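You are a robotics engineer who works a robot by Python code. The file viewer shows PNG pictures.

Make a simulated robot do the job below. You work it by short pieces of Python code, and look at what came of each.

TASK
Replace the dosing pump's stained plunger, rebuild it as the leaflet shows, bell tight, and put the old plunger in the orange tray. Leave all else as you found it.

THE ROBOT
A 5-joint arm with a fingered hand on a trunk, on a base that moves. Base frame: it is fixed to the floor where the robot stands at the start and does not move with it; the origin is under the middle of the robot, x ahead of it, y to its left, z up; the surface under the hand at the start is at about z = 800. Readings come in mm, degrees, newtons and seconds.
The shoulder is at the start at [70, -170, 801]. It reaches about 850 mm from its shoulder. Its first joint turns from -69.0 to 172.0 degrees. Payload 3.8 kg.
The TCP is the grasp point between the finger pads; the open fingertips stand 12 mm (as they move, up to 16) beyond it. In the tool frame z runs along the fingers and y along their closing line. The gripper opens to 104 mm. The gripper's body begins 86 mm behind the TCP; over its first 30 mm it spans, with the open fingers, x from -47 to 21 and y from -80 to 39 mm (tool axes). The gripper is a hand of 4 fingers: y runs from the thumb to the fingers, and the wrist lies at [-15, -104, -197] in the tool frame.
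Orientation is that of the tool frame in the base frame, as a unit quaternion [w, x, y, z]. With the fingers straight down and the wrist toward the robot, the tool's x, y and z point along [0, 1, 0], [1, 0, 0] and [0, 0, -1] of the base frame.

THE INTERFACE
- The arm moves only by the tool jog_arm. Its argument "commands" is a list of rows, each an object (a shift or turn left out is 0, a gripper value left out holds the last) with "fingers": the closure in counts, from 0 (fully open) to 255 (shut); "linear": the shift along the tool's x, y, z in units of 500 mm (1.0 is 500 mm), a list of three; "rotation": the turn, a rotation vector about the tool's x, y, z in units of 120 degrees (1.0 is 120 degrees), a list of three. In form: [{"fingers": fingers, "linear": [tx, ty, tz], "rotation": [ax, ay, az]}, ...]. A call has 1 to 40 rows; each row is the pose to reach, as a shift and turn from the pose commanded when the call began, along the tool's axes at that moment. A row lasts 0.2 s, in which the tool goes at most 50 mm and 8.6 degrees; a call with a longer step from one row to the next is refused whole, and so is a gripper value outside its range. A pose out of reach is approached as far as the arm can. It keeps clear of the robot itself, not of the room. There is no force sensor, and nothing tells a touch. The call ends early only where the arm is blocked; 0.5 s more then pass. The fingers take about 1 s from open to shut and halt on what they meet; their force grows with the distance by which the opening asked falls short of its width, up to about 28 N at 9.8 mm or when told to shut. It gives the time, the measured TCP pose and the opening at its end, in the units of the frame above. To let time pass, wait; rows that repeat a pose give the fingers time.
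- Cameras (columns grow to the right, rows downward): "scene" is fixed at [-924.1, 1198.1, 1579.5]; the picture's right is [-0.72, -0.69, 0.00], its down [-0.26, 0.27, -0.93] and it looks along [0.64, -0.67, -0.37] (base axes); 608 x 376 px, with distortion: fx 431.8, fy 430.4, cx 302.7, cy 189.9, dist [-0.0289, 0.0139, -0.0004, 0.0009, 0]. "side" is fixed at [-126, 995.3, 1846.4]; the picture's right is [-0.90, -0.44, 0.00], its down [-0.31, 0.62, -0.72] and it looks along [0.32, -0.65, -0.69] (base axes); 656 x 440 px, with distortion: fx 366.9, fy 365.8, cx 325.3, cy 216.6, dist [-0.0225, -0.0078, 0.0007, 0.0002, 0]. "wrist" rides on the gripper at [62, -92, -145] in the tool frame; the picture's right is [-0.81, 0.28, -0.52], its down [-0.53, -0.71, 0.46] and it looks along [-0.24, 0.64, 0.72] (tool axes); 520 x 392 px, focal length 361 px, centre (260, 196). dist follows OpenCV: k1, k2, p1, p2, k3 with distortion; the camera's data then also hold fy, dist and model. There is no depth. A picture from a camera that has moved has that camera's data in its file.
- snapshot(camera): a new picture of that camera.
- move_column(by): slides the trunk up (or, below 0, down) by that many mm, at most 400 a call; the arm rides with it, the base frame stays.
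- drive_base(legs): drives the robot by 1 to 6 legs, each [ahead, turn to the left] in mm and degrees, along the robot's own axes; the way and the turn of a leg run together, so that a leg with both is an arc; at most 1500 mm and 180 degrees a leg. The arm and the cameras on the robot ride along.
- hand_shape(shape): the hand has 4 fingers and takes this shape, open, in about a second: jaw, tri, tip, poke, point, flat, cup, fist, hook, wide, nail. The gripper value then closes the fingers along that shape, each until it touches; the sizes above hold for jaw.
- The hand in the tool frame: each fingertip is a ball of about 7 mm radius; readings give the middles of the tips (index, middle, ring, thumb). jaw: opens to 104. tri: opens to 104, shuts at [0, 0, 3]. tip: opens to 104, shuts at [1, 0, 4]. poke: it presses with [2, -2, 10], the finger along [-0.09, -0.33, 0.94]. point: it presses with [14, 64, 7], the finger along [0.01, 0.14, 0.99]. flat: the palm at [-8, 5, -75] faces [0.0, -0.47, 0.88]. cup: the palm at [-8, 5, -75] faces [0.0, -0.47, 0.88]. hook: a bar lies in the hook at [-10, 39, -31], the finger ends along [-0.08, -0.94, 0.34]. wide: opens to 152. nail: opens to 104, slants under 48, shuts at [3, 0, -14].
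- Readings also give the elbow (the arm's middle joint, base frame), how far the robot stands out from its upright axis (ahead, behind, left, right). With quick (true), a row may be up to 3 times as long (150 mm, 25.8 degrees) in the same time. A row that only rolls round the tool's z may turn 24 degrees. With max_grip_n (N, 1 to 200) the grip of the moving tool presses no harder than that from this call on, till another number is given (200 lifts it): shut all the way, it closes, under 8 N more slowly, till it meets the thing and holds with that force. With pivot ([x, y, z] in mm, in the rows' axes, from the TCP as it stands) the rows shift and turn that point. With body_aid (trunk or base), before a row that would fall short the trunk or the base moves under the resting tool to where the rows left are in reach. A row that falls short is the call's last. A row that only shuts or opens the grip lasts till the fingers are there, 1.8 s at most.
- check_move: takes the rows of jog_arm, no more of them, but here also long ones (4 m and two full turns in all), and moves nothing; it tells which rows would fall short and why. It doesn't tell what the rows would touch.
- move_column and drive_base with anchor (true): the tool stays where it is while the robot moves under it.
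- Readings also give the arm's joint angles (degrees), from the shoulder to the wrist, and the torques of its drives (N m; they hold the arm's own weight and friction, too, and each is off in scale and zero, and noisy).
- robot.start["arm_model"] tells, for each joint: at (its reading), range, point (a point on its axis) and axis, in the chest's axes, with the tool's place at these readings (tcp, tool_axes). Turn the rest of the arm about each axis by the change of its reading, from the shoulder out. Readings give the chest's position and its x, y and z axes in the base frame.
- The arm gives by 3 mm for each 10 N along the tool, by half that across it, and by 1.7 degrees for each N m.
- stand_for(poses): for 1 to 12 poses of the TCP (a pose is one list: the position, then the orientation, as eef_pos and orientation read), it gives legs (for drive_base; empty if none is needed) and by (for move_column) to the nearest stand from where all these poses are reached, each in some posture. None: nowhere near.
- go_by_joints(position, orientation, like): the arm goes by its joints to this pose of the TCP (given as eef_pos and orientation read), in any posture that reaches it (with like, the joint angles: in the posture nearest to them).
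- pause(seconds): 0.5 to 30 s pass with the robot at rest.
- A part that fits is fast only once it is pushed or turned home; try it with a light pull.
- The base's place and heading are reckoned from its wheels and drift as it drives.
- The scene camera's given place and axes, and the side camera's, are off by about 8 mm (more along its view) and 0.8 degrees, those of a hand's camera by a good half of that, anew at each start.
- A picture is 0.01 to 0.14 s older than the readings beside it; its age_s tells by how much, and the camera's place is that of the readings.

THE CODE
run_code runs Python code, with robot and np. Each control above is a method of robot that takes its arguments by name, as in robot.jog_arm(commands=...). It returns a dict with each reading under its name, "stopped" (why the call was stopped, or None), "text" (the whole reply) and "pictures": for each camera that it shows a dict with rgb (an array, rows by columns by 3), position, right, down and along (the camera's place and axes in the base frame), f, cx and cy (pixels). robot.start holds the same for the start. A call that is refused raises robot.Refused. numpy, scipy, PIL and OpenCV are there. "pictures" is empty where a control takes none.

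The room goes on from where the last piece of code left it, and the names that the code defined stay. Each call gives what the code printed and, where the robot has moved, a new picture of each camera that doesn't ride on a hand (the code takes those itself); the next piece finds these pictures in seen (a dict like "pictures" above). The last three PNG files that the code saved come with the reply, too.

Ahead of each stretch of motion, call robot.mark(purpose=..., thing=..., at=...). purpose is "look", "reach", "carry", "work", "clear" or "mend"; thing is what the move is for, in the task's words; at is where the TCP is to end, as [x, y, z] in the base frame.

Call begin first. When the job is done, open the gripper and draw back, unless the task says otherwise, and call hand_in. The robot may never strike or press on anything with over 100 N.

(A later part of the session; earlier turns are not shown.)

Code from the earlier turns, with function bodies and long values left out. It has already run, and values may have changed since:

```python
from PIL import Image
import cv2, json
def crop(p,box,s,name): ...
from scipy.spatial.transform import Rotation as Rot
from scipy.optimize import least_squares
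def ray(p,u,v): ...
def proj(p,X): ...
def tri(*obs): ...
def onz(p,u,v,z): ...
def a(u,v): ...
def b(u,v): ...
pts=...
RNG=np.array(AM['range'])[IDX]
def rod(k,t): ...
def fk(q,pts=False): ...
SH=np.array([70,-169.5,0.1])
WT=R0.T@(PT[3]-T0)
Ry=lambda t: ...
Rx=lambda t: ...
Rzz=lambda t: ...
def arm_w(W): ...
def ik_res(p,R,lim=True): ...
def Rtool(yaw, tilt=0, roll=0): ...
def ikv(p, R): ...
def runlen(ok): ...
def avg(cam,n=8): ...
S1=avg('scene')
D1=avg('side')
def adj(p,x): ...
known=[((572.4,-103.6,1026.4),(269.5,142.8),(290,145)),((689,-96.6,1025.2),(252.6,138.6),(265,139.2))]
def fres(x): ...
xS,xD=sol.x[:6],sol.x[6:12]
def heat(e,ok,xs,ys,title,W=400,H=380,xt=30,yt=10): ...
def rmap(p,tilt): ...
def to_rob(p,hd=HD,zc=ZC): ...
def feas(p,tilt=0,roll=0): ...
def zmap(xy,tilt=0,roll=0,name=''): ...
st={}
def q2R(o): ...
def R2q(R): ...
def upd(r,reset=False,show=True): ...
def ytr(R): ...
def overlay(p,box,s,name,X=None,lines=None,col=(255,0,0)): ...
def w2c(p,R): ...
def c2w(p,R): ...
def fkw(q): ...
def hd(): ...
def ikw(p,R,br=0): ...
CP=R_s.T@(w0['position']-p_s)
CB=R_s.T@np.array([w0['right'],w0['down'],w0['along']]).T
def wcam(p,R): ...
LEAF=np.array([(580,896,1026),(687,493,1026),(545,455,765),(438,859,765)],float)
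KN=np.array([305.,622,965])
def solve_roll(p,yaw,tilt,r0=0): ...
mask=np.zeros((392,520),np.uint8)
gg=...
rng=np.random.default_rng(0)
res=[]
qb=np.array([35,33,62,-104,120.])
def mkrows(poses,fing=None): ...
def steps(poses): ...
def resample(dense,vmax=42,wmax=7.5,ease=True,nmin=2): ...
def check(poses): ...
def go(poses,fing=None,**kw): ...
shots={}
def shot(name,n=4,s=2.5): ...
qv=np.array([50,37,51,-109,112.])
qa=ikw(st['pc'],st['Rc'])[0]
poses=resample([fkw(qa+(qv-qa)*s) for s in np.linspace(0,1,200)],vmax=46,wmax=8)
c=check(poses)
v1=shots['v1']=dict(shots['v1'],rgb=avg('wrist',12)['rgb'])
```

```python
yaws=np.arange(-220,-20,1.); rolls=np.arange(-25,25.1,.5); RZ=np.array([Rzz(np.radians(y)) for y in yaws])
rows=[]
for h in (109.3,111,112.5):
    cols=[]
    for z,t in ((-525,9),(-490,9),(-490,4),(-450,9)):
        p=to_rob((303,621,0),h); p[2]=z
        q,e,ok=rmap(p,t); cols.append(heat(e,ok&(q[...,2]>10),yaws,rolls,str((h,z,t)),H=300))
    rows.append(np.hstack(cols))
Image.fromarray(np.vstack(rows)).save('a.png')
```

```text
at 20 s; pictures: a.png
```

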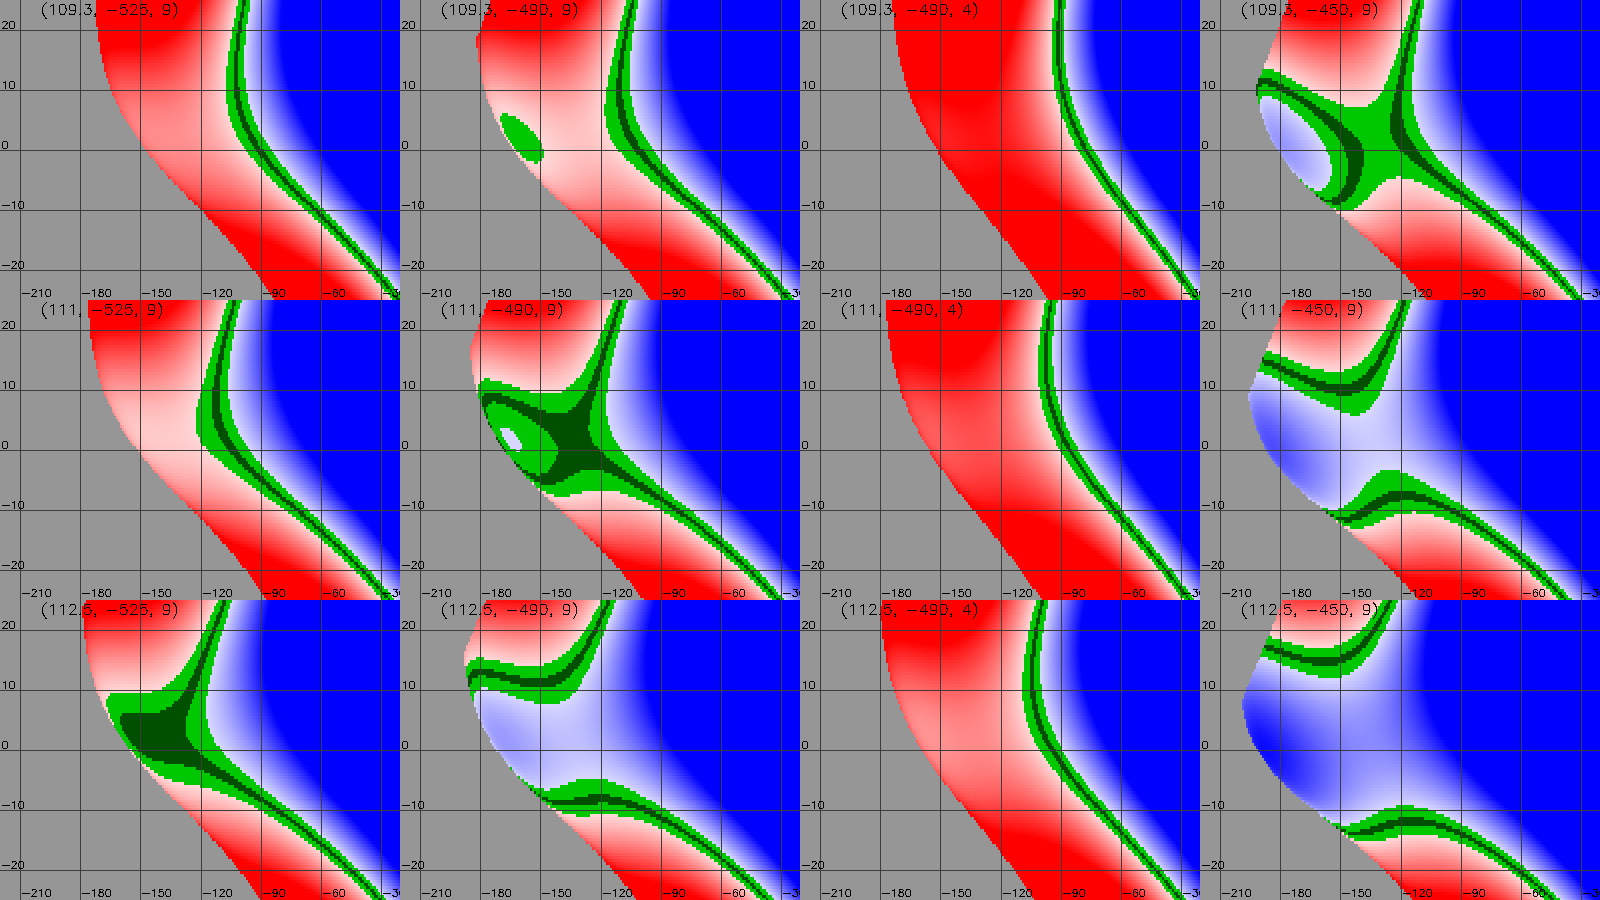

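```python
c1=onz(v1,261.9,330.5,965); c2=onz(v1,271.9,314.5,965); e_=c2-c1; print(c1,c2,np.linalg.norm(e_),np.degrees(np.arctan2(e_[1],e_[0]))%45)
GP=np.array([0,0,6.5])
def pose_at(c,yaw,tilt,roll,g=GP):
    R=Rtool(yaw,tilt,roll); return np.array(c,float)-R@g,R
def stroke_plan(c,ys,tilt0,zc=None,g=GP,rise=0,wr=0.02,wt=0.6,r_init=None):
    # smooth tilt/roll along the yaws ys with zero out-of-plane residual
    ys=np.array(ys,float); n=len(ys); cp=st['cp'].copy()
    if zc is not None: cp[2]=zc
    cs=np.array(c,float)+np.outer((ys-ys[0])/360*rise,[0,0,1])
    def kin(x):
        R=np.array([Rtool(y,t,r) for y,t,r in zip(ys,x[:n],x[n:])]); p=cs-R@g
        return p,R,ikv((p-cp)@st['C'],st['C'].T@R)[0]
    def f(x):
        p,R,(q,e,ok)=kin(x); W=((p-cp)@st['C'])+(st['C'].T@R)@WT; L=np.linalg.norm(W-SH,axis=1)
        return np.r_[e*3,(x[:n]-tilt0)*wt,x[n:]*wr,np.diff(x[n:])*0.4,np.diff(x[n:],2)*1.5,np.diff(x[:n])*1.0,np.maximum(0,-112-q[:,3])*2,np.maximum(0,L-619)]
    r0=np.interp(ys-hd(),[-190,-130,-60],[10,-1,-17]) if r_init is None else r_init
    s=least_squares(f,np.r_[np.full(n,float(tilt0)),r0]); p,R,(q,e,ok)=kin(s.x)
    return list(zip(p,R)),np.c_[ys,s.x[:n],s.x[n:],e,q]
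np.set_printoptions(suppress=True,linewidth=200)
for zc,t in ((1446,11),(1400,9),(1380,8)):
    print(zc); print(stroke_plan((303,621,957),np.arange(-75,46,10),t,zc)[1].round(1))
```

```text
[308.6 637.4 965. ] [321.4 625.9 965. ] 17.207265907168367 3.0622870853999515
1446
[[ -75.    11.2   12.5    0.    46.3   26.2   27.7  -99.3  166.4]
 [ -65.    10.8   10.6    0.    41.3   26.7   37.  -101.7  156.8]
 [ -55.    10.6    8.7    0.    37.6   27.3   43.6 -102.4  147. ]
 [ -45.    10.5    6.6    0.    34.8   27.9   48.4 -102.   137.1]
 [ -35.    10.5    4.5    0.    32.7   28.5   51.8 -101.   127. ]
 [ -25.    10.4    2.3    0.    31.    29.1   54.4  -99.5  116.9]
 [ -15.    10.4    0.     0.    29.8   29.6   56.3  -97.8  106.7]
 [  -5.    10.5   -2.2    0.    28.8   30.    57.8  -95.8   96.5]
 [   5.    10.6   -4.5    0.    27.9   30.3   59.2  -93.7   86.4]
 [  15.    10.7   -6.7    0.    27.    30.6   60.5  -91.5   76.4]
 [  25.    10.8   -8.9   -0.    26.    30.7   61.9  -89.3   66.5]
 [  35.    10.8  -11.1   -0.    24.8   30.8   63.7  -86.9   56.8]
 [  45.    10.6  -13.4    0.    23.3   30.8   65.8  -84.4   47.4]]
1400
[[ -75.     8.3   11.4    0.    46.5   27.5   35.9 -110.5  164. ]
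 [ -65.     8.5    9.5    0.    41.9   28.1   44.4 -112.   154.4]
 [ -55.     8.8    7.6    0.    38.4   28.8   50.7 -112.1  144.7]
 [ -45.     9.     5.6   -0.    35.6   29.4   55.4 -111.4  134.8]
 [ -35.     9.1    3.6   -0.    33.4   30.1   59.1 -110.2  125. ]
 [ -25.     9.1    1.6   -0.    31.7   30.7   61.9 -108.6  115.1]
 [ -15.     9.2   -0.4   -0.    30.2   31.3   64.2 -106.7  105.2]
 [  -5.     9.1   -2.5   -0.    28.9   31.8   66.1 -104.5   95.3]
 [   5.     9.1   -4.6   -0.    27.8   32.1   67.7 -102.3   85.4]
 [  15.     9.1   -6.8   -0.    26.7   32.4   69.3  -99.9   75.6]
 [  25.     9.    -9.1   -0.    25.6   32.6   70.9  -97.5   65.9]
 [  35.     8.9  -11.5   -0.    24.3   32.7   72.7  -95.    56.4]
 [  45.     8.6  -14.     0.1   22.7   32.8   74.9  -92.3   47.1]]
1380
[[ -75.     5.5    5.6    0.3   53.5   28.8   26.4 -111.3  158.3]
 [ -65.     5.2    0.6    0.1   51.8   29.4   29.5 -112.1  146.3]
 [ -55.     5.9   -3.6   -0.    49.9   29.9   33.1 -112.5  134.8]
 [ -45.     7.2   -6.6   -0.1   47.3   30.4   38.  -112.7  124.2]
 [ -35.     8.6   -8.    -0.1   43.9   30.8   44.2 -112.7  114.7]
 [ -25.     9.6   -8.2   -0.1   40.2   31.3   50.8 -112.   106.1]
 [ -15.    10.2   -8.    -0.1   36.8   31.7   56.8 -110.6   97.9]
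 [  -5.    10.3   -7.7   -0.1   33.7   32.1   62.1 -108.7   89.9]
 [   5.    10.    -7.9   -0.1   31.    32.6   66.4 -106.4   81.7]
 [  15.     9.5   -8.7   -0.1   28.7   32.9   70.  -103.8   73.3]
 [  25.     9.   -10.1   -0.    26.7   33.2   72.9 -101.1   64.5]
 [  35.     8.4  -11.9   -0.    24.8   33.5   75.6  -98.4   55.7]
 [  45.     7.7  -14.1    0.1   22.8   33.7   78.4  -95.4   46.9]]
at 20 s; pictures: none, as the robot has not moved
```

```python
pl,tab=stroke_plan((303,621,957),np.arange(-72,30,5),9,1400); i=list(tab[:,0]).index(-42); print(tab[i].round(1))
pg,Rg=pl[i]; ppre=pg+[0,0,46]
qa=ikw(st['pc'],st['Rc'])[0]; qb,e,ok=ikw(ppre,Rg); print(qb,e,ok)
poses=resample([fkw(qa+(qb-qa)*s) for s in np.linspace(0,1,100)],vmax=35); poses[-1]=(ppre,Rg)
print([p.round().tolist() for p,R in poses]); c=check(poses); print(c)
if c.startswith('every'): go(poses); shot('v2',10)
```

```text
[ -42.     9.     5.    -0.    35.    29.7   56.6 -111.1  131.9]
[  34.95160622   29.64634573   56.54502003 -111.0806151   131.86056486] -0.006430145936257816 True
[[346.0, 687.0, 1122.0], [338.0, 679.0, 1104.0], [329.0, 667.0, 1080.0], [320.0, 653.0, 1056.0], [312.0, 638.0, 1034.0], [306.0, 626.0, 1017.0], [303.0, 620.0, 1009.0]]
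every row is in reach
t 21.6 p [301.7, 620.1, 1009.2] ytr [-41.9   9.2   5.1] w 102.1 q [  34.8   29.6   56.8 -111.   131.9] chest [1.0, -0.3, 1446.2] base [1.8, 3.2, 109.0] tq [11.98  5.49  4.1  -0.31 -0.04]  
  err [-1.7  0.2 -0.2] [0.2 0.  0.1] travel [-899.0, 41.0]
at 22 s; pictures: scene, side, v2.png
```

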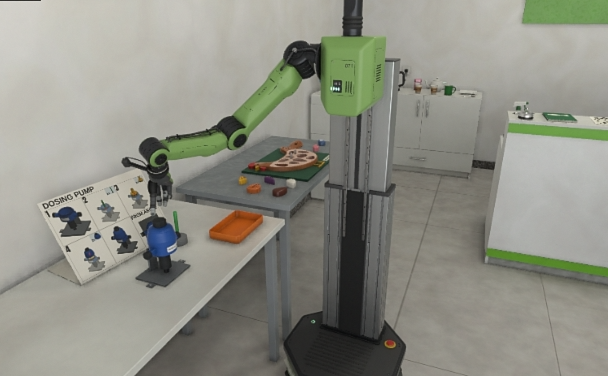

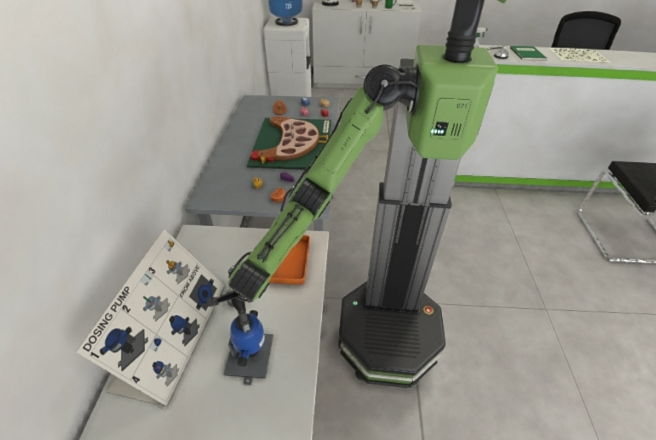

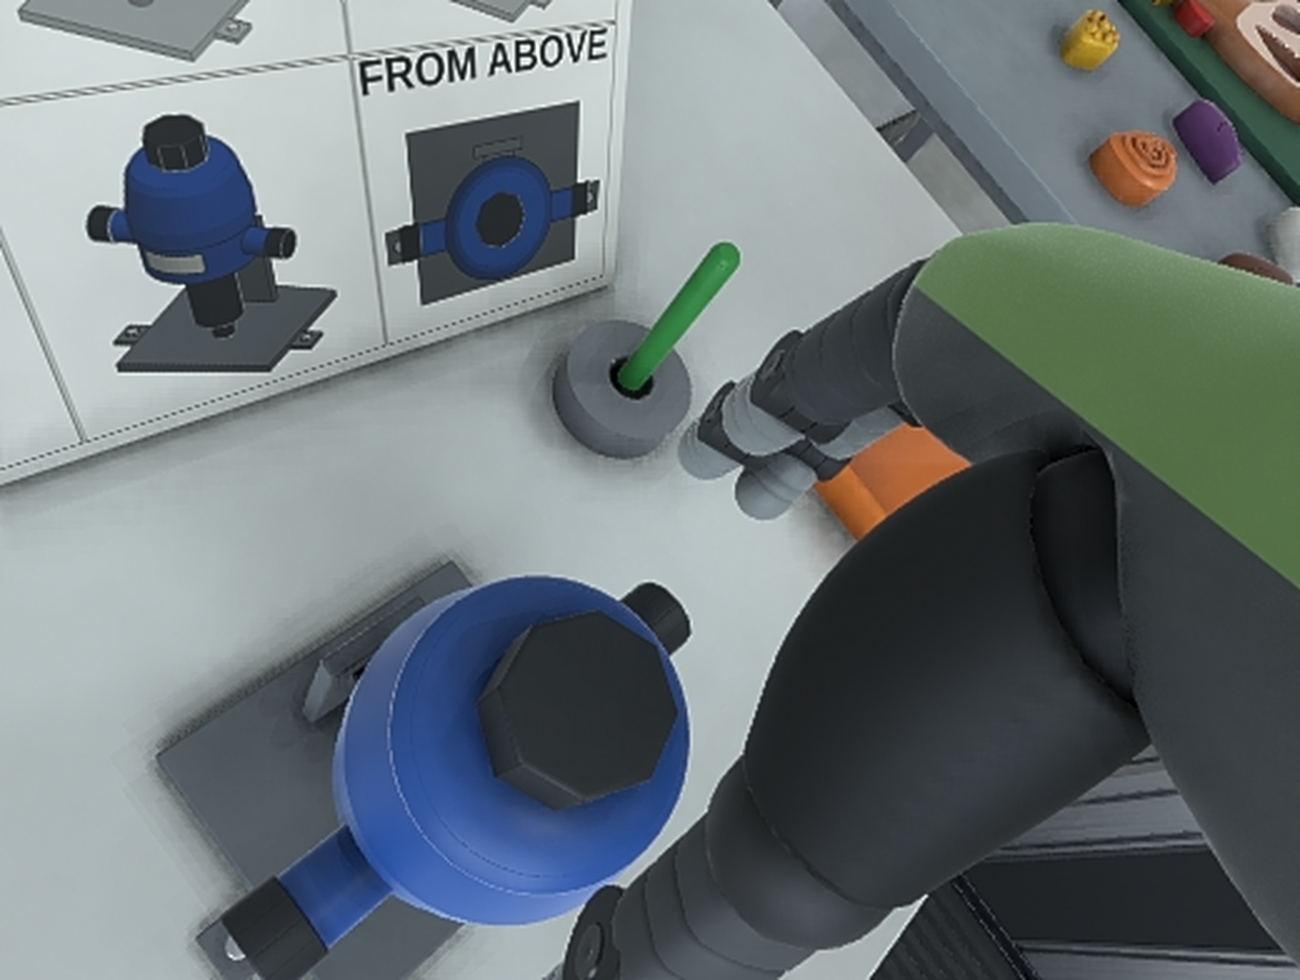

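```python
v2=shots['v2']
def gcrop(p,box,s,name,gamma=0.6,X=None,lines=None,grid=10):
    q=dict(p); q['rgb']=(255*(p['rgb']/255.)**gamma).astype(np.uint8)
    im=overlay(q,box,s,None,X,lines)
    if grid:
        for u in range((box[0]//grid+1)*grid,box[2],grid):
            x=int((u+0.5-box[0])*s); cv2.line(im,(x,0),(x,8),(255,255,0),1); cv2.putText(im,str(u),(x-12,20),0,0.4,(255,255,0))
        for v in range((box[1]//grid+1)*grid,box[3],grid):
            y=int((v+0.5-box[1])*s); cv2.line(im,(0,y),(8,y),(255,255,0),1); cv2.putText(im,str(v),(10,y+4),0,0.4,(255,255,0))
    if name: Image.fromarray(im).save(name)
    return im
gcrop(v2,(180,230,290,340),10,'a.png',0.5)
tips=v2['tp']+np.array(v2['tips'])@v2['tR'].T; print(proj(v2,tips))
gcrop(v2,(210,80,340,220),8,'b.png',0.9,X=tips)
```

```text
[[277.09924335 178.27395414]
 [299.28092683 194.1118419 ]
 [386.59068844 266.41637067]
 [221.96508443 397.44483468]]
at 22 s; pictures: a.png, b.png
```

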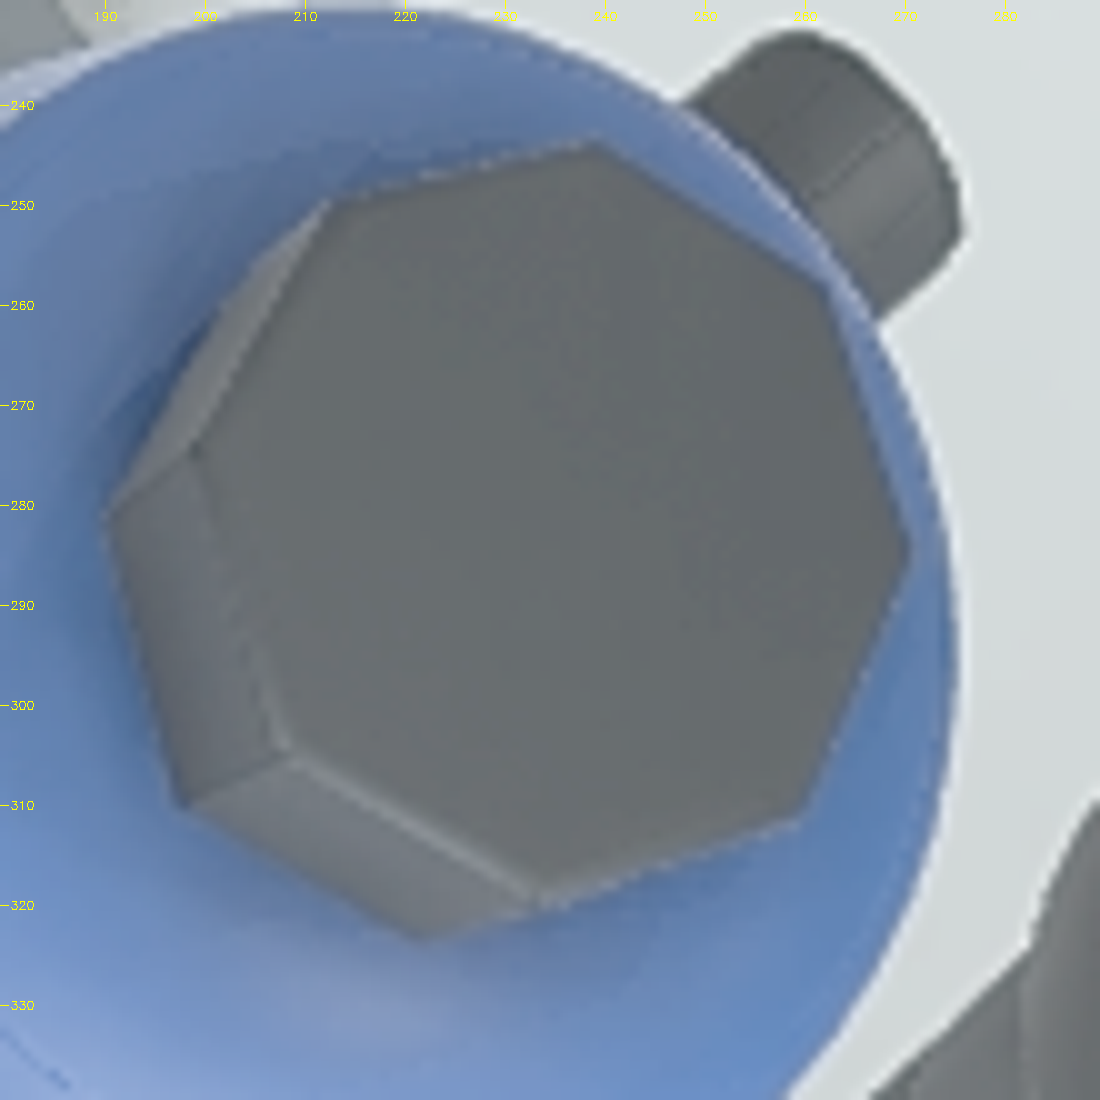

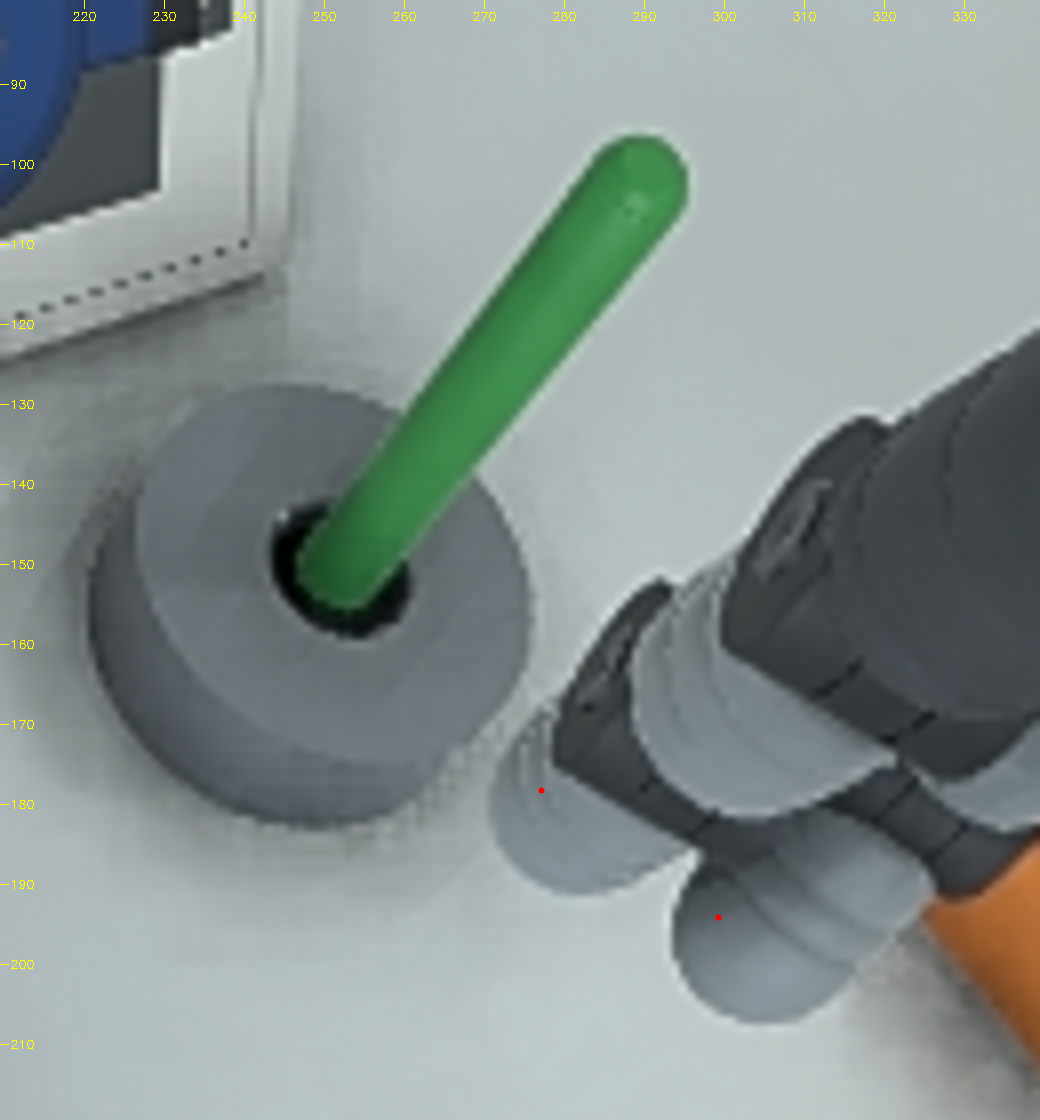

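```python
CPs=np.mean([s['tR'].T@(s['position']-s['tp']) for s in (v1,v2)],0); print(CP,[ (s['tR'].T@(s['position']-s['tp'])).round(2) for s in (v1,v2)])
def wadj(p,x):
    # x: shift and turn of the hand camera in its own axes
    q=dict(p); B=np.array([p['right'],p['down'],p['along']]).T; u_,_,v_=np.linalg.svd(B); B=u_@v_
    q['position']=np.array(p['position'])+B@x[:3]; B=B@Rot.from_rotvec(np.radians(x[3:6])).as_matrix(); q['right'],q['down'],q['along']=B.T; return q
def octa(c,R_,ph,dz=0):
    a_=np.radians(ph+45*np.arange(8)); return np.c_[c[0]+R_*np.cos(a_),c[1]+R_*np.sin(a_),np.full(8,c[2]+dz)]
top2=np.array([(212.4,249.6),(238.9,243.6),(262.2,258.6),(270.5,284.6),(259.4,311.5),(233.2,320.2),(208,305),(198.5,274.2)])
bot2={5:(222.2,323.5),6:(197.2,310),7:(190,281)}
O=octa((303,621,965),22.5,25.5); uv=proj(v2,O); order=[int(np.argmin(np.linalg.norm(uv-t,axis=1))) for t in top2]; print(order)
o1=[int(np.argmin(np.linalg.norm(proj(v1,O)-t,axis=1))) for t in ((261.9,330.5),(271.9,314.5))]
PTS={'plate1':[('v1',157.9,306.5),('v2',62.3,302.3),('S',)+a(580,641)[1:],('D',)+b(822,823)[1:]],
'plate4':[('v1',245.7,262.1),('v2',180.3,223.9)],
'screw':[('v1',172.1,364.9),('S',)+a(654,678)[1:],('D',)+b(938,856)[1:]],
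'ptop':[('v1',345.9,190.5),('v2',289.4,102.3),('S',)+a(775,311)[1:],('D',)+b(852,326)[1:]],
'leafBL':[('v1',42.2,243.8),('S',)+a(307,676)[1:],('D',)+b(534,980)[1:]],
'g1':[('v1',152.6,212.6),('v2',32.7,176.5)],'g2':[('v1',238.1,191.0),('v2',153.7,137.0)],
'tcf':[('v1',357.5,32),('S',)+a(748,248)[1:],('D',)+b(612,75)[1:]]}
for k in ('table corner near','leaf TL','leaf TR','plate2','plate3','tray1','tray3','tray4'): PTS[k]=[('S',)+pts[k][0][1:],('D',)+pts[k][1][1:]]
def cams(x): 
    c={k:wadj(s,x[:6]) for k,s in shots.items()}; c['S']=adj(S1,x[6:12]); c['D']=adj(D1,x[12:18]); return c
x0=np.r_[np.zeros(6),xS,xD,303,621,965,22.5,25.5,18]; c_=cams(x0)
X0=np.array([tri(*[(c_[o[0]],)+o[1:] for o in v])[0] for v in PTS.values()])
def fba(x):
    c=cams(x); X=x[24:].reshape(-1,3); r=[]
    for Xi,v in zip(X,PTS.values()):
        for o in v: r.append((proj(c[o[0]],Xi)[0]-o[1:])/0.7)
    O=octa(x[18:21],x[21],x[22]); B=octa(x[18:21],x[21],x[22],-x[23])
    r.append((proj(c['v2'],O[order])-top2).ravel()/0.5)
    for k,u in bot2.items(): r.append((proj(c['v2'],B[order[k]])[0]-u)/0.5)
    r.append((proj(c['v1'],O[o1])-[(261.9,330.5),(271.9,314.5)]).ravel()/0.7)
    r.append((proj(c['S'],x[18:21])[0]-(159.0,220.2))/0.7); r.append((proj(c['D'],x[18:21])[0]-(242.8,319.3))/0.7)
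    r.append((proj(c['v2'],tips[:2])-[(281.7,180.3),(304.6,196.2)]).ravel()/1.0)
    for K,us,ud in known: r+=[(proj(c['S'],K)[0]-us)/1.2,(proj(c['D'],K)[0]-ud)/1.2]
    r+=[x[:3]/3,x[3:6]/0.35,x[6:9]/7,x[9:12]/0.6,x[12:15]/7,x[15:18]/0.6]
    return np.concatenate(r)
sol=least_squares(fba,np.r_[x0,X0.ravel()],loss='soft_l1'); x=sol.x; print(sol.cost,x[:24].round(2)); print(dict(zip(PTS,x[24:].reshape(-1,3).round(1).tolist())))
print(sol.fun.round(1)); cov=np.linalg.inv(sol.jac.T@sol.jac); print(np.sqrt(np.diag(cov))[:24].round(2))
xW=x[:6].copy(); xS=x[6:12].copy(); xD=x[12:18].copy(); KN=x[18:21].copy()
```

```text
[  62.20361978  -93.11085933 -143.71836195] [array([  63.75,  -91.1 , -142.6 ]), array([  63.5 ,  -91.11, -143.1 ])]
[0, 7, 6, 5, 4, 3, 2, 1]
12.575627483920616 [ -1.48  -0.11   5.23   0.34  -0.27   0.02   5.07  -0.17   1.48   0.51  -0.27   0.38   0.9   -0.39   2.97  -0.09  -0.28  -0.32 305.27 622.13 969.14  21.85  22.07  19.96]
{'plate1': [349.1, 715.8, 769.5], 'plate4': [402.2, 587.2, 768.4], 'screw': [275.1, 699.5, 767.8], 'ptop': [474.0, 475.7, 895.3], 'leafBL': [440.2, 858.5, 768.7], 'g1': [477.0, 722.7, 781.4], 'g2': [511.4, 593.9, 781.1], 'tcf': [905.6, 271.6, 757.1], 'table corner near': [327.9, 42.5, 759.9], 'leaf TL': [579.9, 896.1, 1031.3], 'leaf TR': [685.6, 492.8, 1029.9], 'plate2': [234.4, 669.4, 769.2], 'plate3': [286.1, 541.7, 771.2], 'tray1': [414.6, 371.4, 796.4], 'tray3': [370.0, 127.2, 800.0], 'tray4': [497.1, 176.1, 796.5]}
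[ 0.5  0.4  0.  -0.1 -0.7  0.3 -0.7  0.2  0.1 -0.  -0.   0.  -0.2 -0.1 -0.2 -0.   0.6 -0.2  0.1 -0.1  0.   0.1 -0.1 -0.1  0.   0.2 -0.2  0.   0.7  0.2 -0.3 -0.2 -0.4  0.2  0.2 -0.2 -0.5  0.1  0.3
 -0.1 -0.  -0.1 -0.1  0.1  0.3 -0.  -0.1  0.1  0.1 -0.1  0.1 -0.  -0.1  0.1  0.4 -0.2 -0.2  0.2  0.2 -0.1 -0.2  0.2  0.2 -0.1 -0.1  0.1 -0.   0.   0.  -0.   0.1 -0.  -0.   0.1 -0.3  0.2  0.2 -0.2
  0.7  0.1 -0.2 -0.2 -0.3 -1.4  0.7  0.9  0.4 -0.9 -0.6  0.1 -2.6 -0.   0.2  1.2 -0.7  0.2  0.8 -0.8  0.6  1.3 -1.  -1.   0.4  0.2 -0.4 -0.7  0.6 -0.3  0.1 -0.1 -0.1  0.2  0.   0.1 -0.1 -0.1  0.
  0.4 -0.   0.2 -0.5 -0.   1.7  1.  -0.8  0.1  0.7 -0.   0.2  0.8 -0.5  0.6  0.1 -0.1  0.4 -0.2 -0.5 -0.5]
[0.82 0.82 4.06 0.19 0.22 0.23 7.76 5.1  6.43 0.31 0.3  0.21 5.22 4.28 5.71 0.25 0.29 0.2  1.15 2.77 4.55 0.31 0.4  1.04]
at 22 s; pictures: none, as the robot has not moved
```

```python
for s in (v1,v2):
    B=s['tR'].T@np.array([s['right'],s['down'],s['along']]).T; print(np.degrees(Rot.from_matrix(B@CB.T).as_rotvec()).round(2))
pg,Rg=pose_at((305,621.5,1004.5),-45.4,9,5.7); print(ikw(pg,Rg))
bias=np.array([-1.3,0.1,-0.4])
go([(pg-bias,Rg)]*3,fing=[85]*3); print(st['r']['fingertips']); v3=shot('v3',10)
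tips3=v3['tp']+np.array(v3['tips'])@v3['tR'].T; print(proj(wadj(v3,xW),tips3))
gcrop(wadj(v3,xW),(170,170,330,392),5,'a.png',0.7,X=tips3,lines=[octa(KN,21.85,22.07)[list(range(8))+[0]]])
```

```text
[0.36 0.01 0.  ]
[ 0.23  0.15 -0.08]
(array([  35.87862515,   29.65793951,   55.09868299, -111.39893178,  135.01157966]), 0.10249845986733028, True)
t 22.6 p [305.2, 620.4, 1011.3] ytr [-45.3   8.9   5.9] w 69.7 q [  35.8   29.7   55.2 -111.3  134.9] chest [1.0, -0.1, 1446.2] base [1.8, 3.2, 109.0] tq [12.13  5.94  4.31 -0.3  -0.08]  
  err [-1.4  0.2  0. ] [ 0.1 -0.2  0.1] travel [-899.0, 41.0]
[[8.9, 40.3, 3.8], [-9.8, 42.3, 4.3], [-24.6, -7.0, -55.0], [0.1, -40.8, 2.9]]
[[273.50702483 202.13722143]
 [300.27815464 217.44105083]
 [398.82357683 271.01221794]
 [241.43823247 354.55912675]]
at 23 s; pictures: scene, side, v3.png, a.png
```

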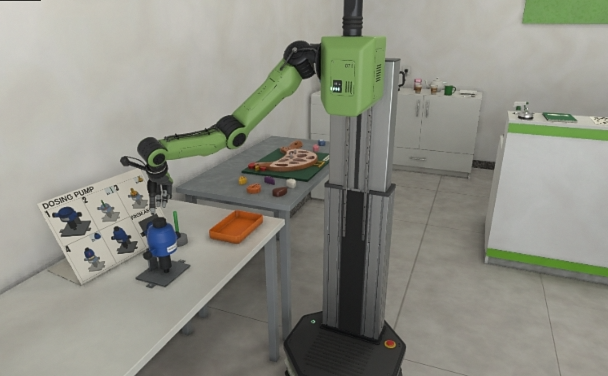

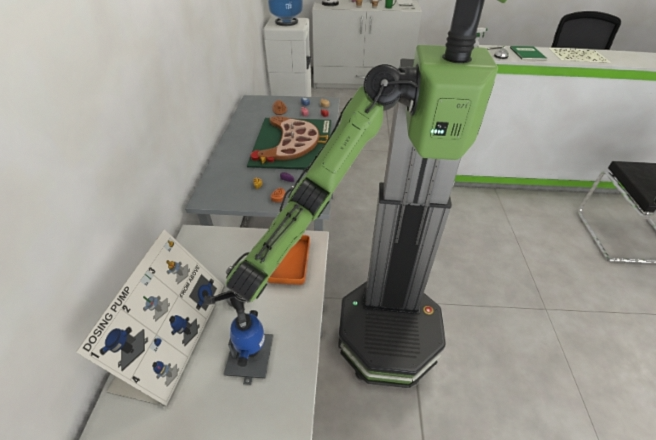

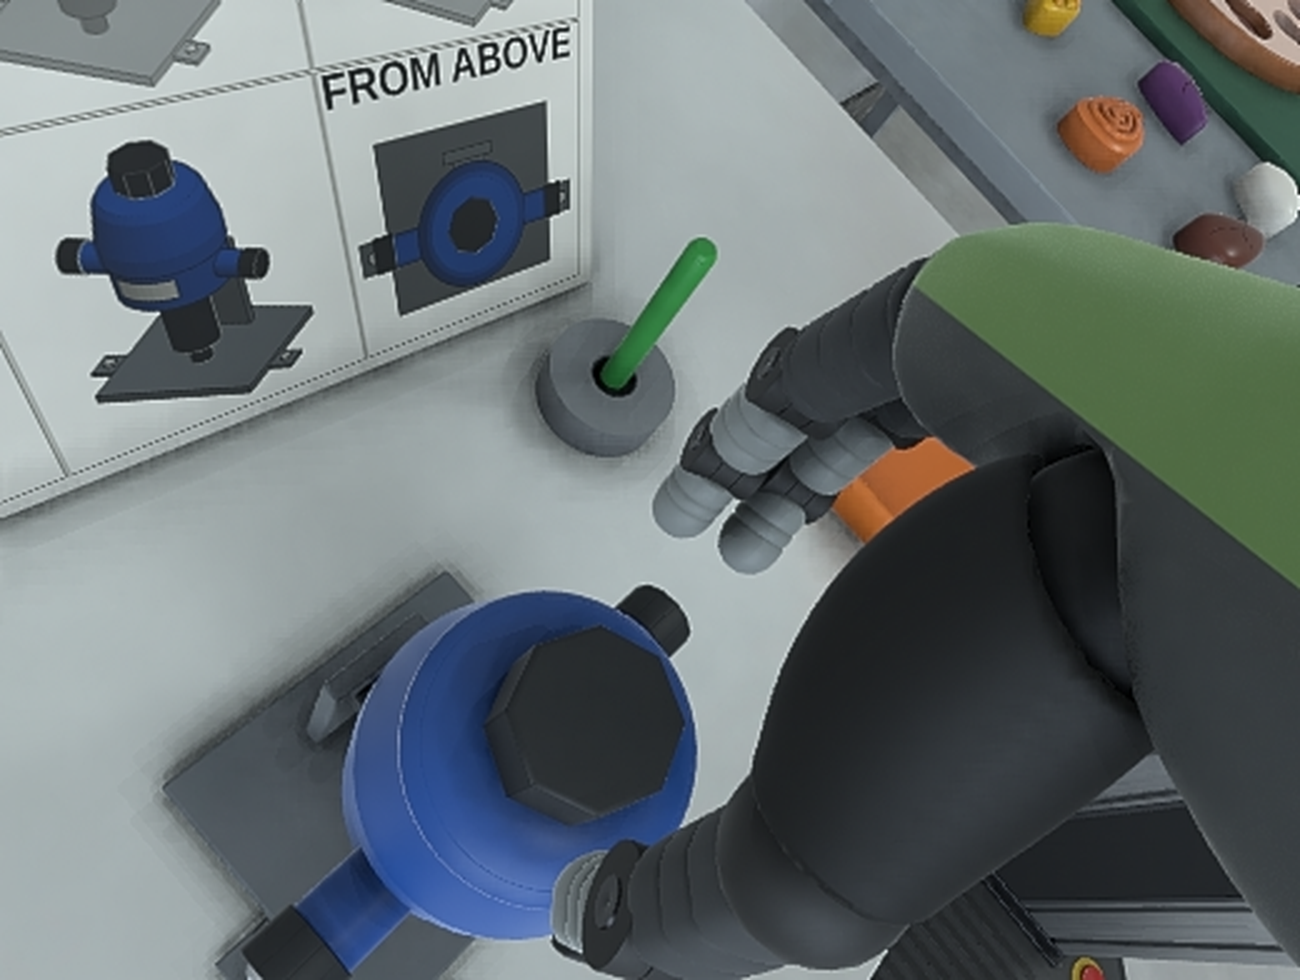

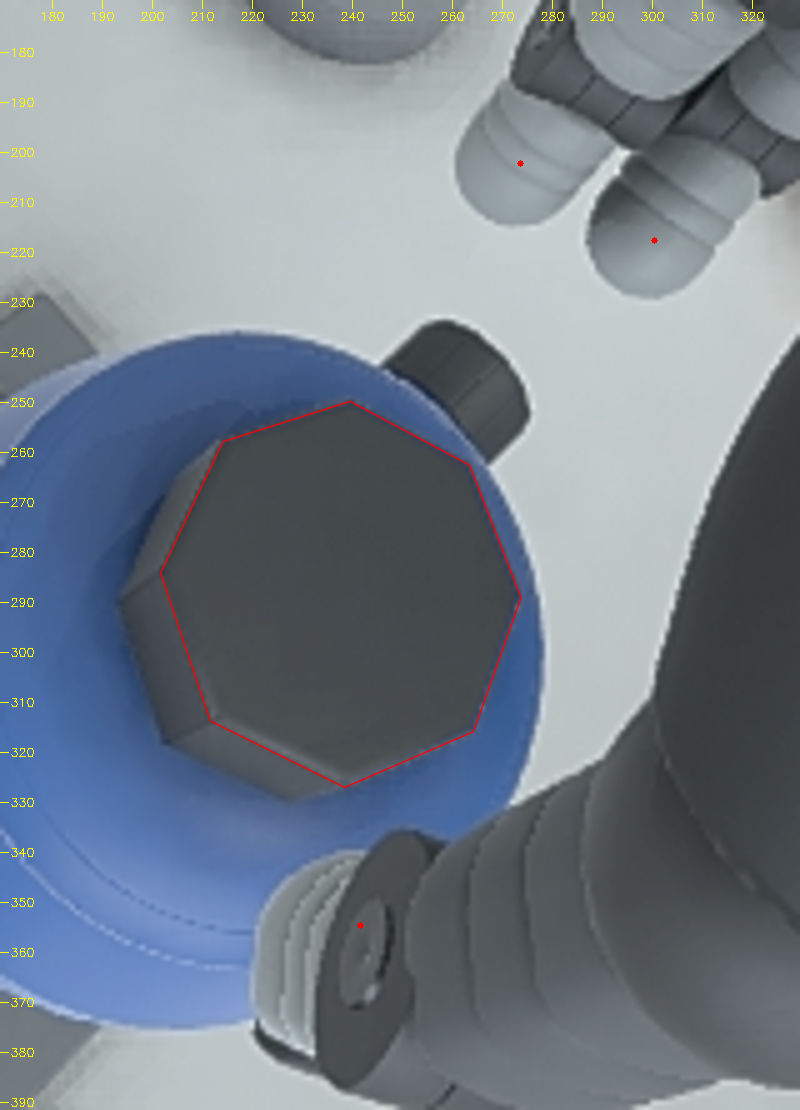

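```python
S3=adj(avg('scene',12),xS); D3=adj(avg('side',12),xD)
def ring(c,r,z=None,n=40):
    a_=np.linspace(0,2*np.pi,n); return np.c_[c[0]+r*np.cos(a_),c[1]+r*np.sin(a_),np.full(n,c[2] if z is None else z)]
def ball(p,c,r=7):
    d=np.array(c)-p['position']; d/=np.linalg.norm(d); u=np.cross(d,[0,0,1.]); u/=np.linalg.norm(u); v=np.cross(d,u); a_=np.linspace(0,2*np.pi,24)[:,None]; return c+r*(np.cos(a_)*u+np.sin(a_)*v)
O=octa(KN,21.85,22.07)[list(range(8))+[0]]
A=gcrop(S3,(140,185,185,250),16,None,0.7,lines=[O,O-[0,0,20]]+[ball(S3,t) for t in tips3[[0,1,3]]])
B=gcrop(S3,(140,185,185,250),16,None,0.7)
Image.fromarray(np.hstack([A,B])).save('a.png')
```

```text
at 23 s; pictures: a.png
```

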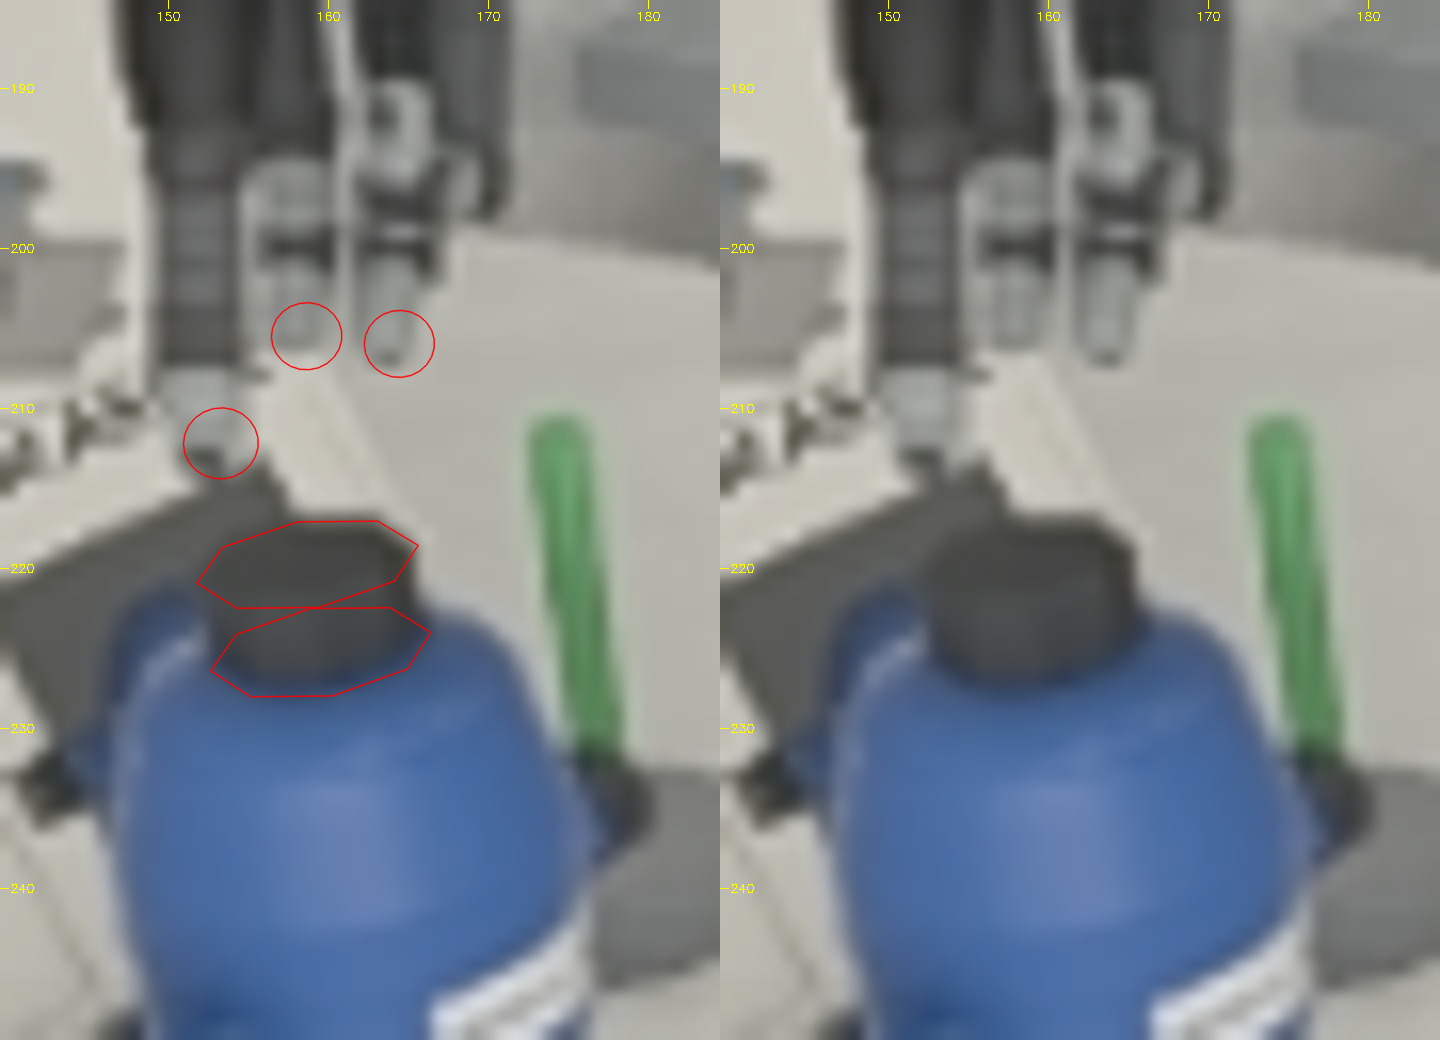

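```python
GP=np.array([0,0,4.]); KN=np.array([304.8,621.0,967.5])
def column(by):
    z0=st['p'][2]; r=robot.move_column(by=by); upd(r); dz=by
    st['pc']=st['pc']+[0,0,dz]; print('  err',(st['p']-st['pc']).round(1),'travel',r['trunk travel left (down, up)']); return r
CP0=np.array([0.8,-0.2])
_upd=upd
def upd(r,reset=False,show=True):
    _upd(r,reset,show); st['cp'][:2]=CP0 if np.linalg.norm(st['cp'][:2]-CP0)<3 else st['cp'][:2]; return r
column(-48); print(st['p']+st['R']@GP); v4=shot('v4',6)
tips4=v4['tp']+np.array(v4['tips'])@v4['tR'].T; print(tips4.round(1))
O=octa(KN,21.95,22.07)[list(range(8))+[0]]
gcrop(wadj(v4,xW),(170,170,350,392),5,'a.png',0.7,X=tips4,lines=[O])
```

```text
t 23.8 p [307.3, 621.6, 963.5] ytr [-45.2   9.    5.9] w 70.4 q [  35.7   29.7   55.  -111.1  135. ] chest [-0.6, -0.1, 1399.3] base [1.8, 3.2, 109.0] tq [11.79  5.2   4.19 -0.19  0.  ]  
  err [0.7 1.4 0.2] travel [-851.0, 89.0]
[307.1560677  622.33255433 959.57028657]
[[ 341.9  599.1  953.6]
 [ 329.6  586.   951.7]
 [ 286.4  599.4 1016.6]
 [ 278.1  651.2  968.1]]
at 24 s; pictures: scene, side, v4.png, a.png
```

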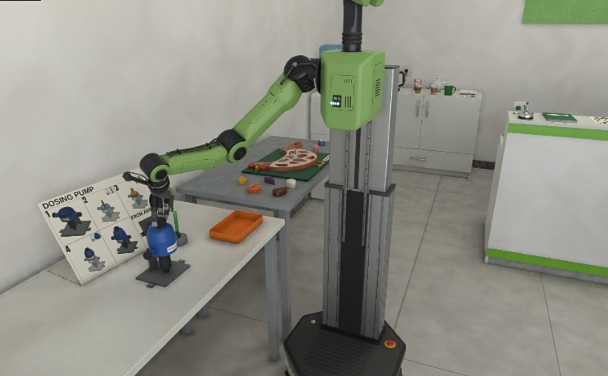

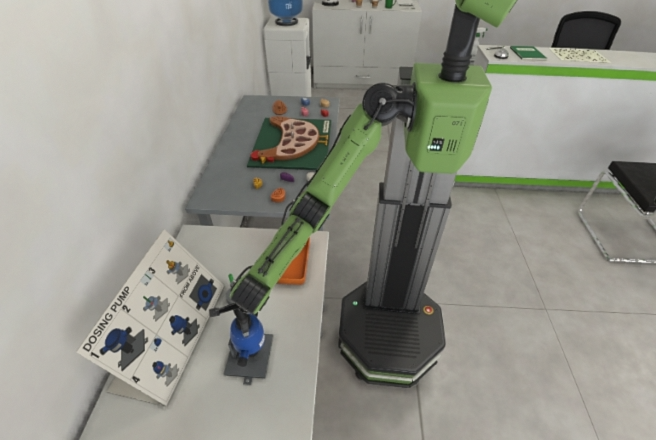

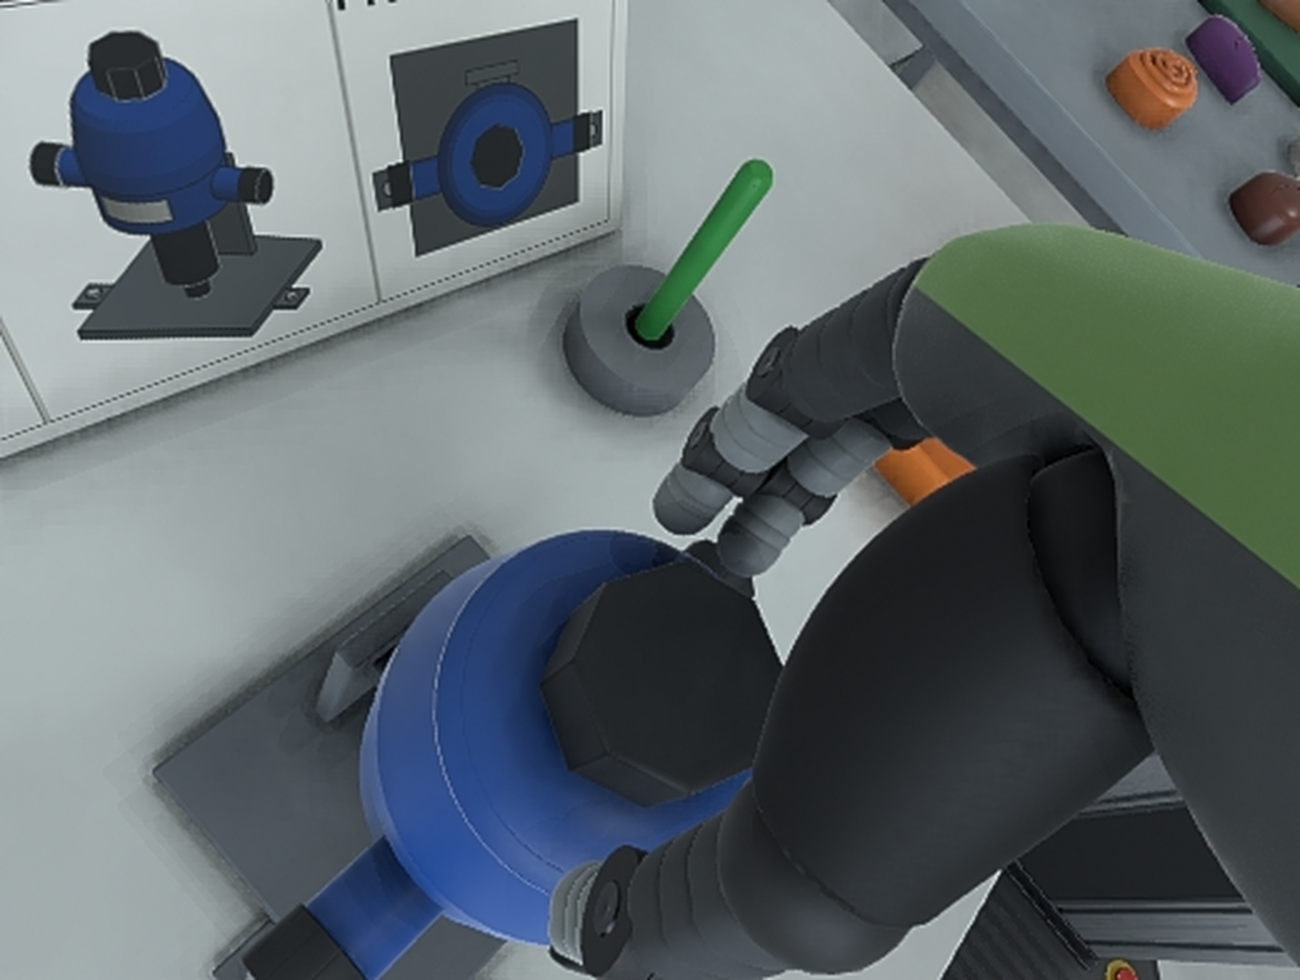

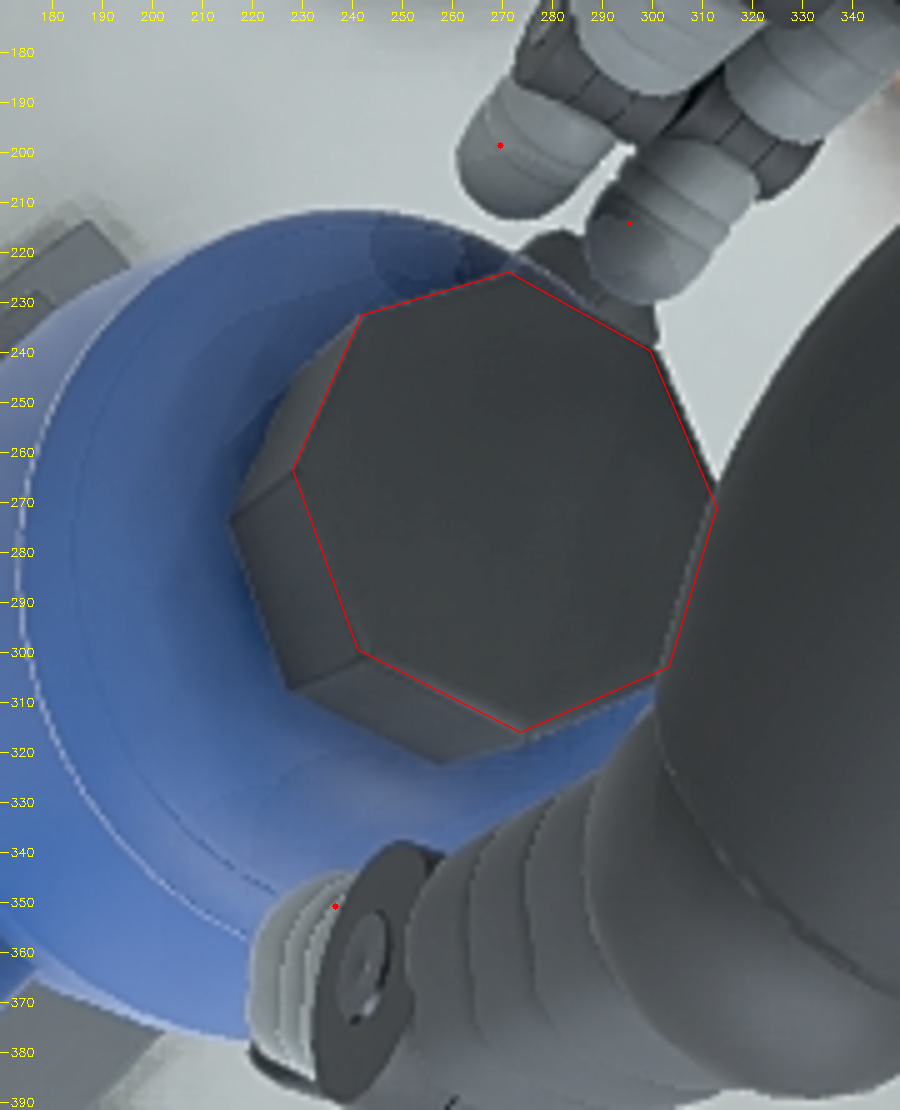

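```python
c3=wadj(v3,xW); CPt=v3['tR'].T@(c3['position']-v3['tp']); CBt=v3['tR'].T@np.array([c3['right'],c3['down'],c3['along']]).T; print(CPt)
def camat(s,p,R):
    q=dict(s); B=R@CBt; q['position']=p+R@CPt; q['right'],q['down'],q['along']=B.T; return q
def knobfit(s,corners,R_=21.95,ph0=22,c0=None):
    c=camat(s,s['tp'],s['tR']); c0=KN if c0 is None else c0; corners=np.array(corners,float)
    uv=proj(c,octa(c0,R_,ph0)); o=[int(np.argmin(np.linalg.norm(uv-t,axis=1))) for t in corners]
    r=least_squares(lambda x:(proj(c,octa(x[:3],R_,x[3])[o])-corners).ravel(),np.r_[c0,ph0]); return r.x.round(1),(s['tR'].T@(r.x[:3]-s['tp'])).round(1),round(float(np.abs(r.fun).max()),1)
print(knobfit(v2,top2))
print(knobfit(v4,[(242,232.6),(271.6,224),(300.5,239.5),(274,317.5),(242.5,301),(228.5,264)]))
for s in (v4,): print(fkw(st['q'])[0].round(1),st['pc'].round(1),st['p'])
S4=adj(avg('scene',12),xS)
gcrop(S4,(140,200,185,250),16,'a.png',0.6)
```

```text
[  63.77200207  -88.45640041 -138.55744127]
(array([305. , 622.2, 967.4,  22.2]), array([ 0.1,  7.7, 41.3]), 1.1)
(array([307.2, 622.5, 967.6,  22.6]), array([ 1. , -1.4, -3.9]), 0.8)
[306.6 620.  962.5] [306.6 620.2 963.3] [307.3 621.6 963.5]
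at 24 s; pictures: a.png
```

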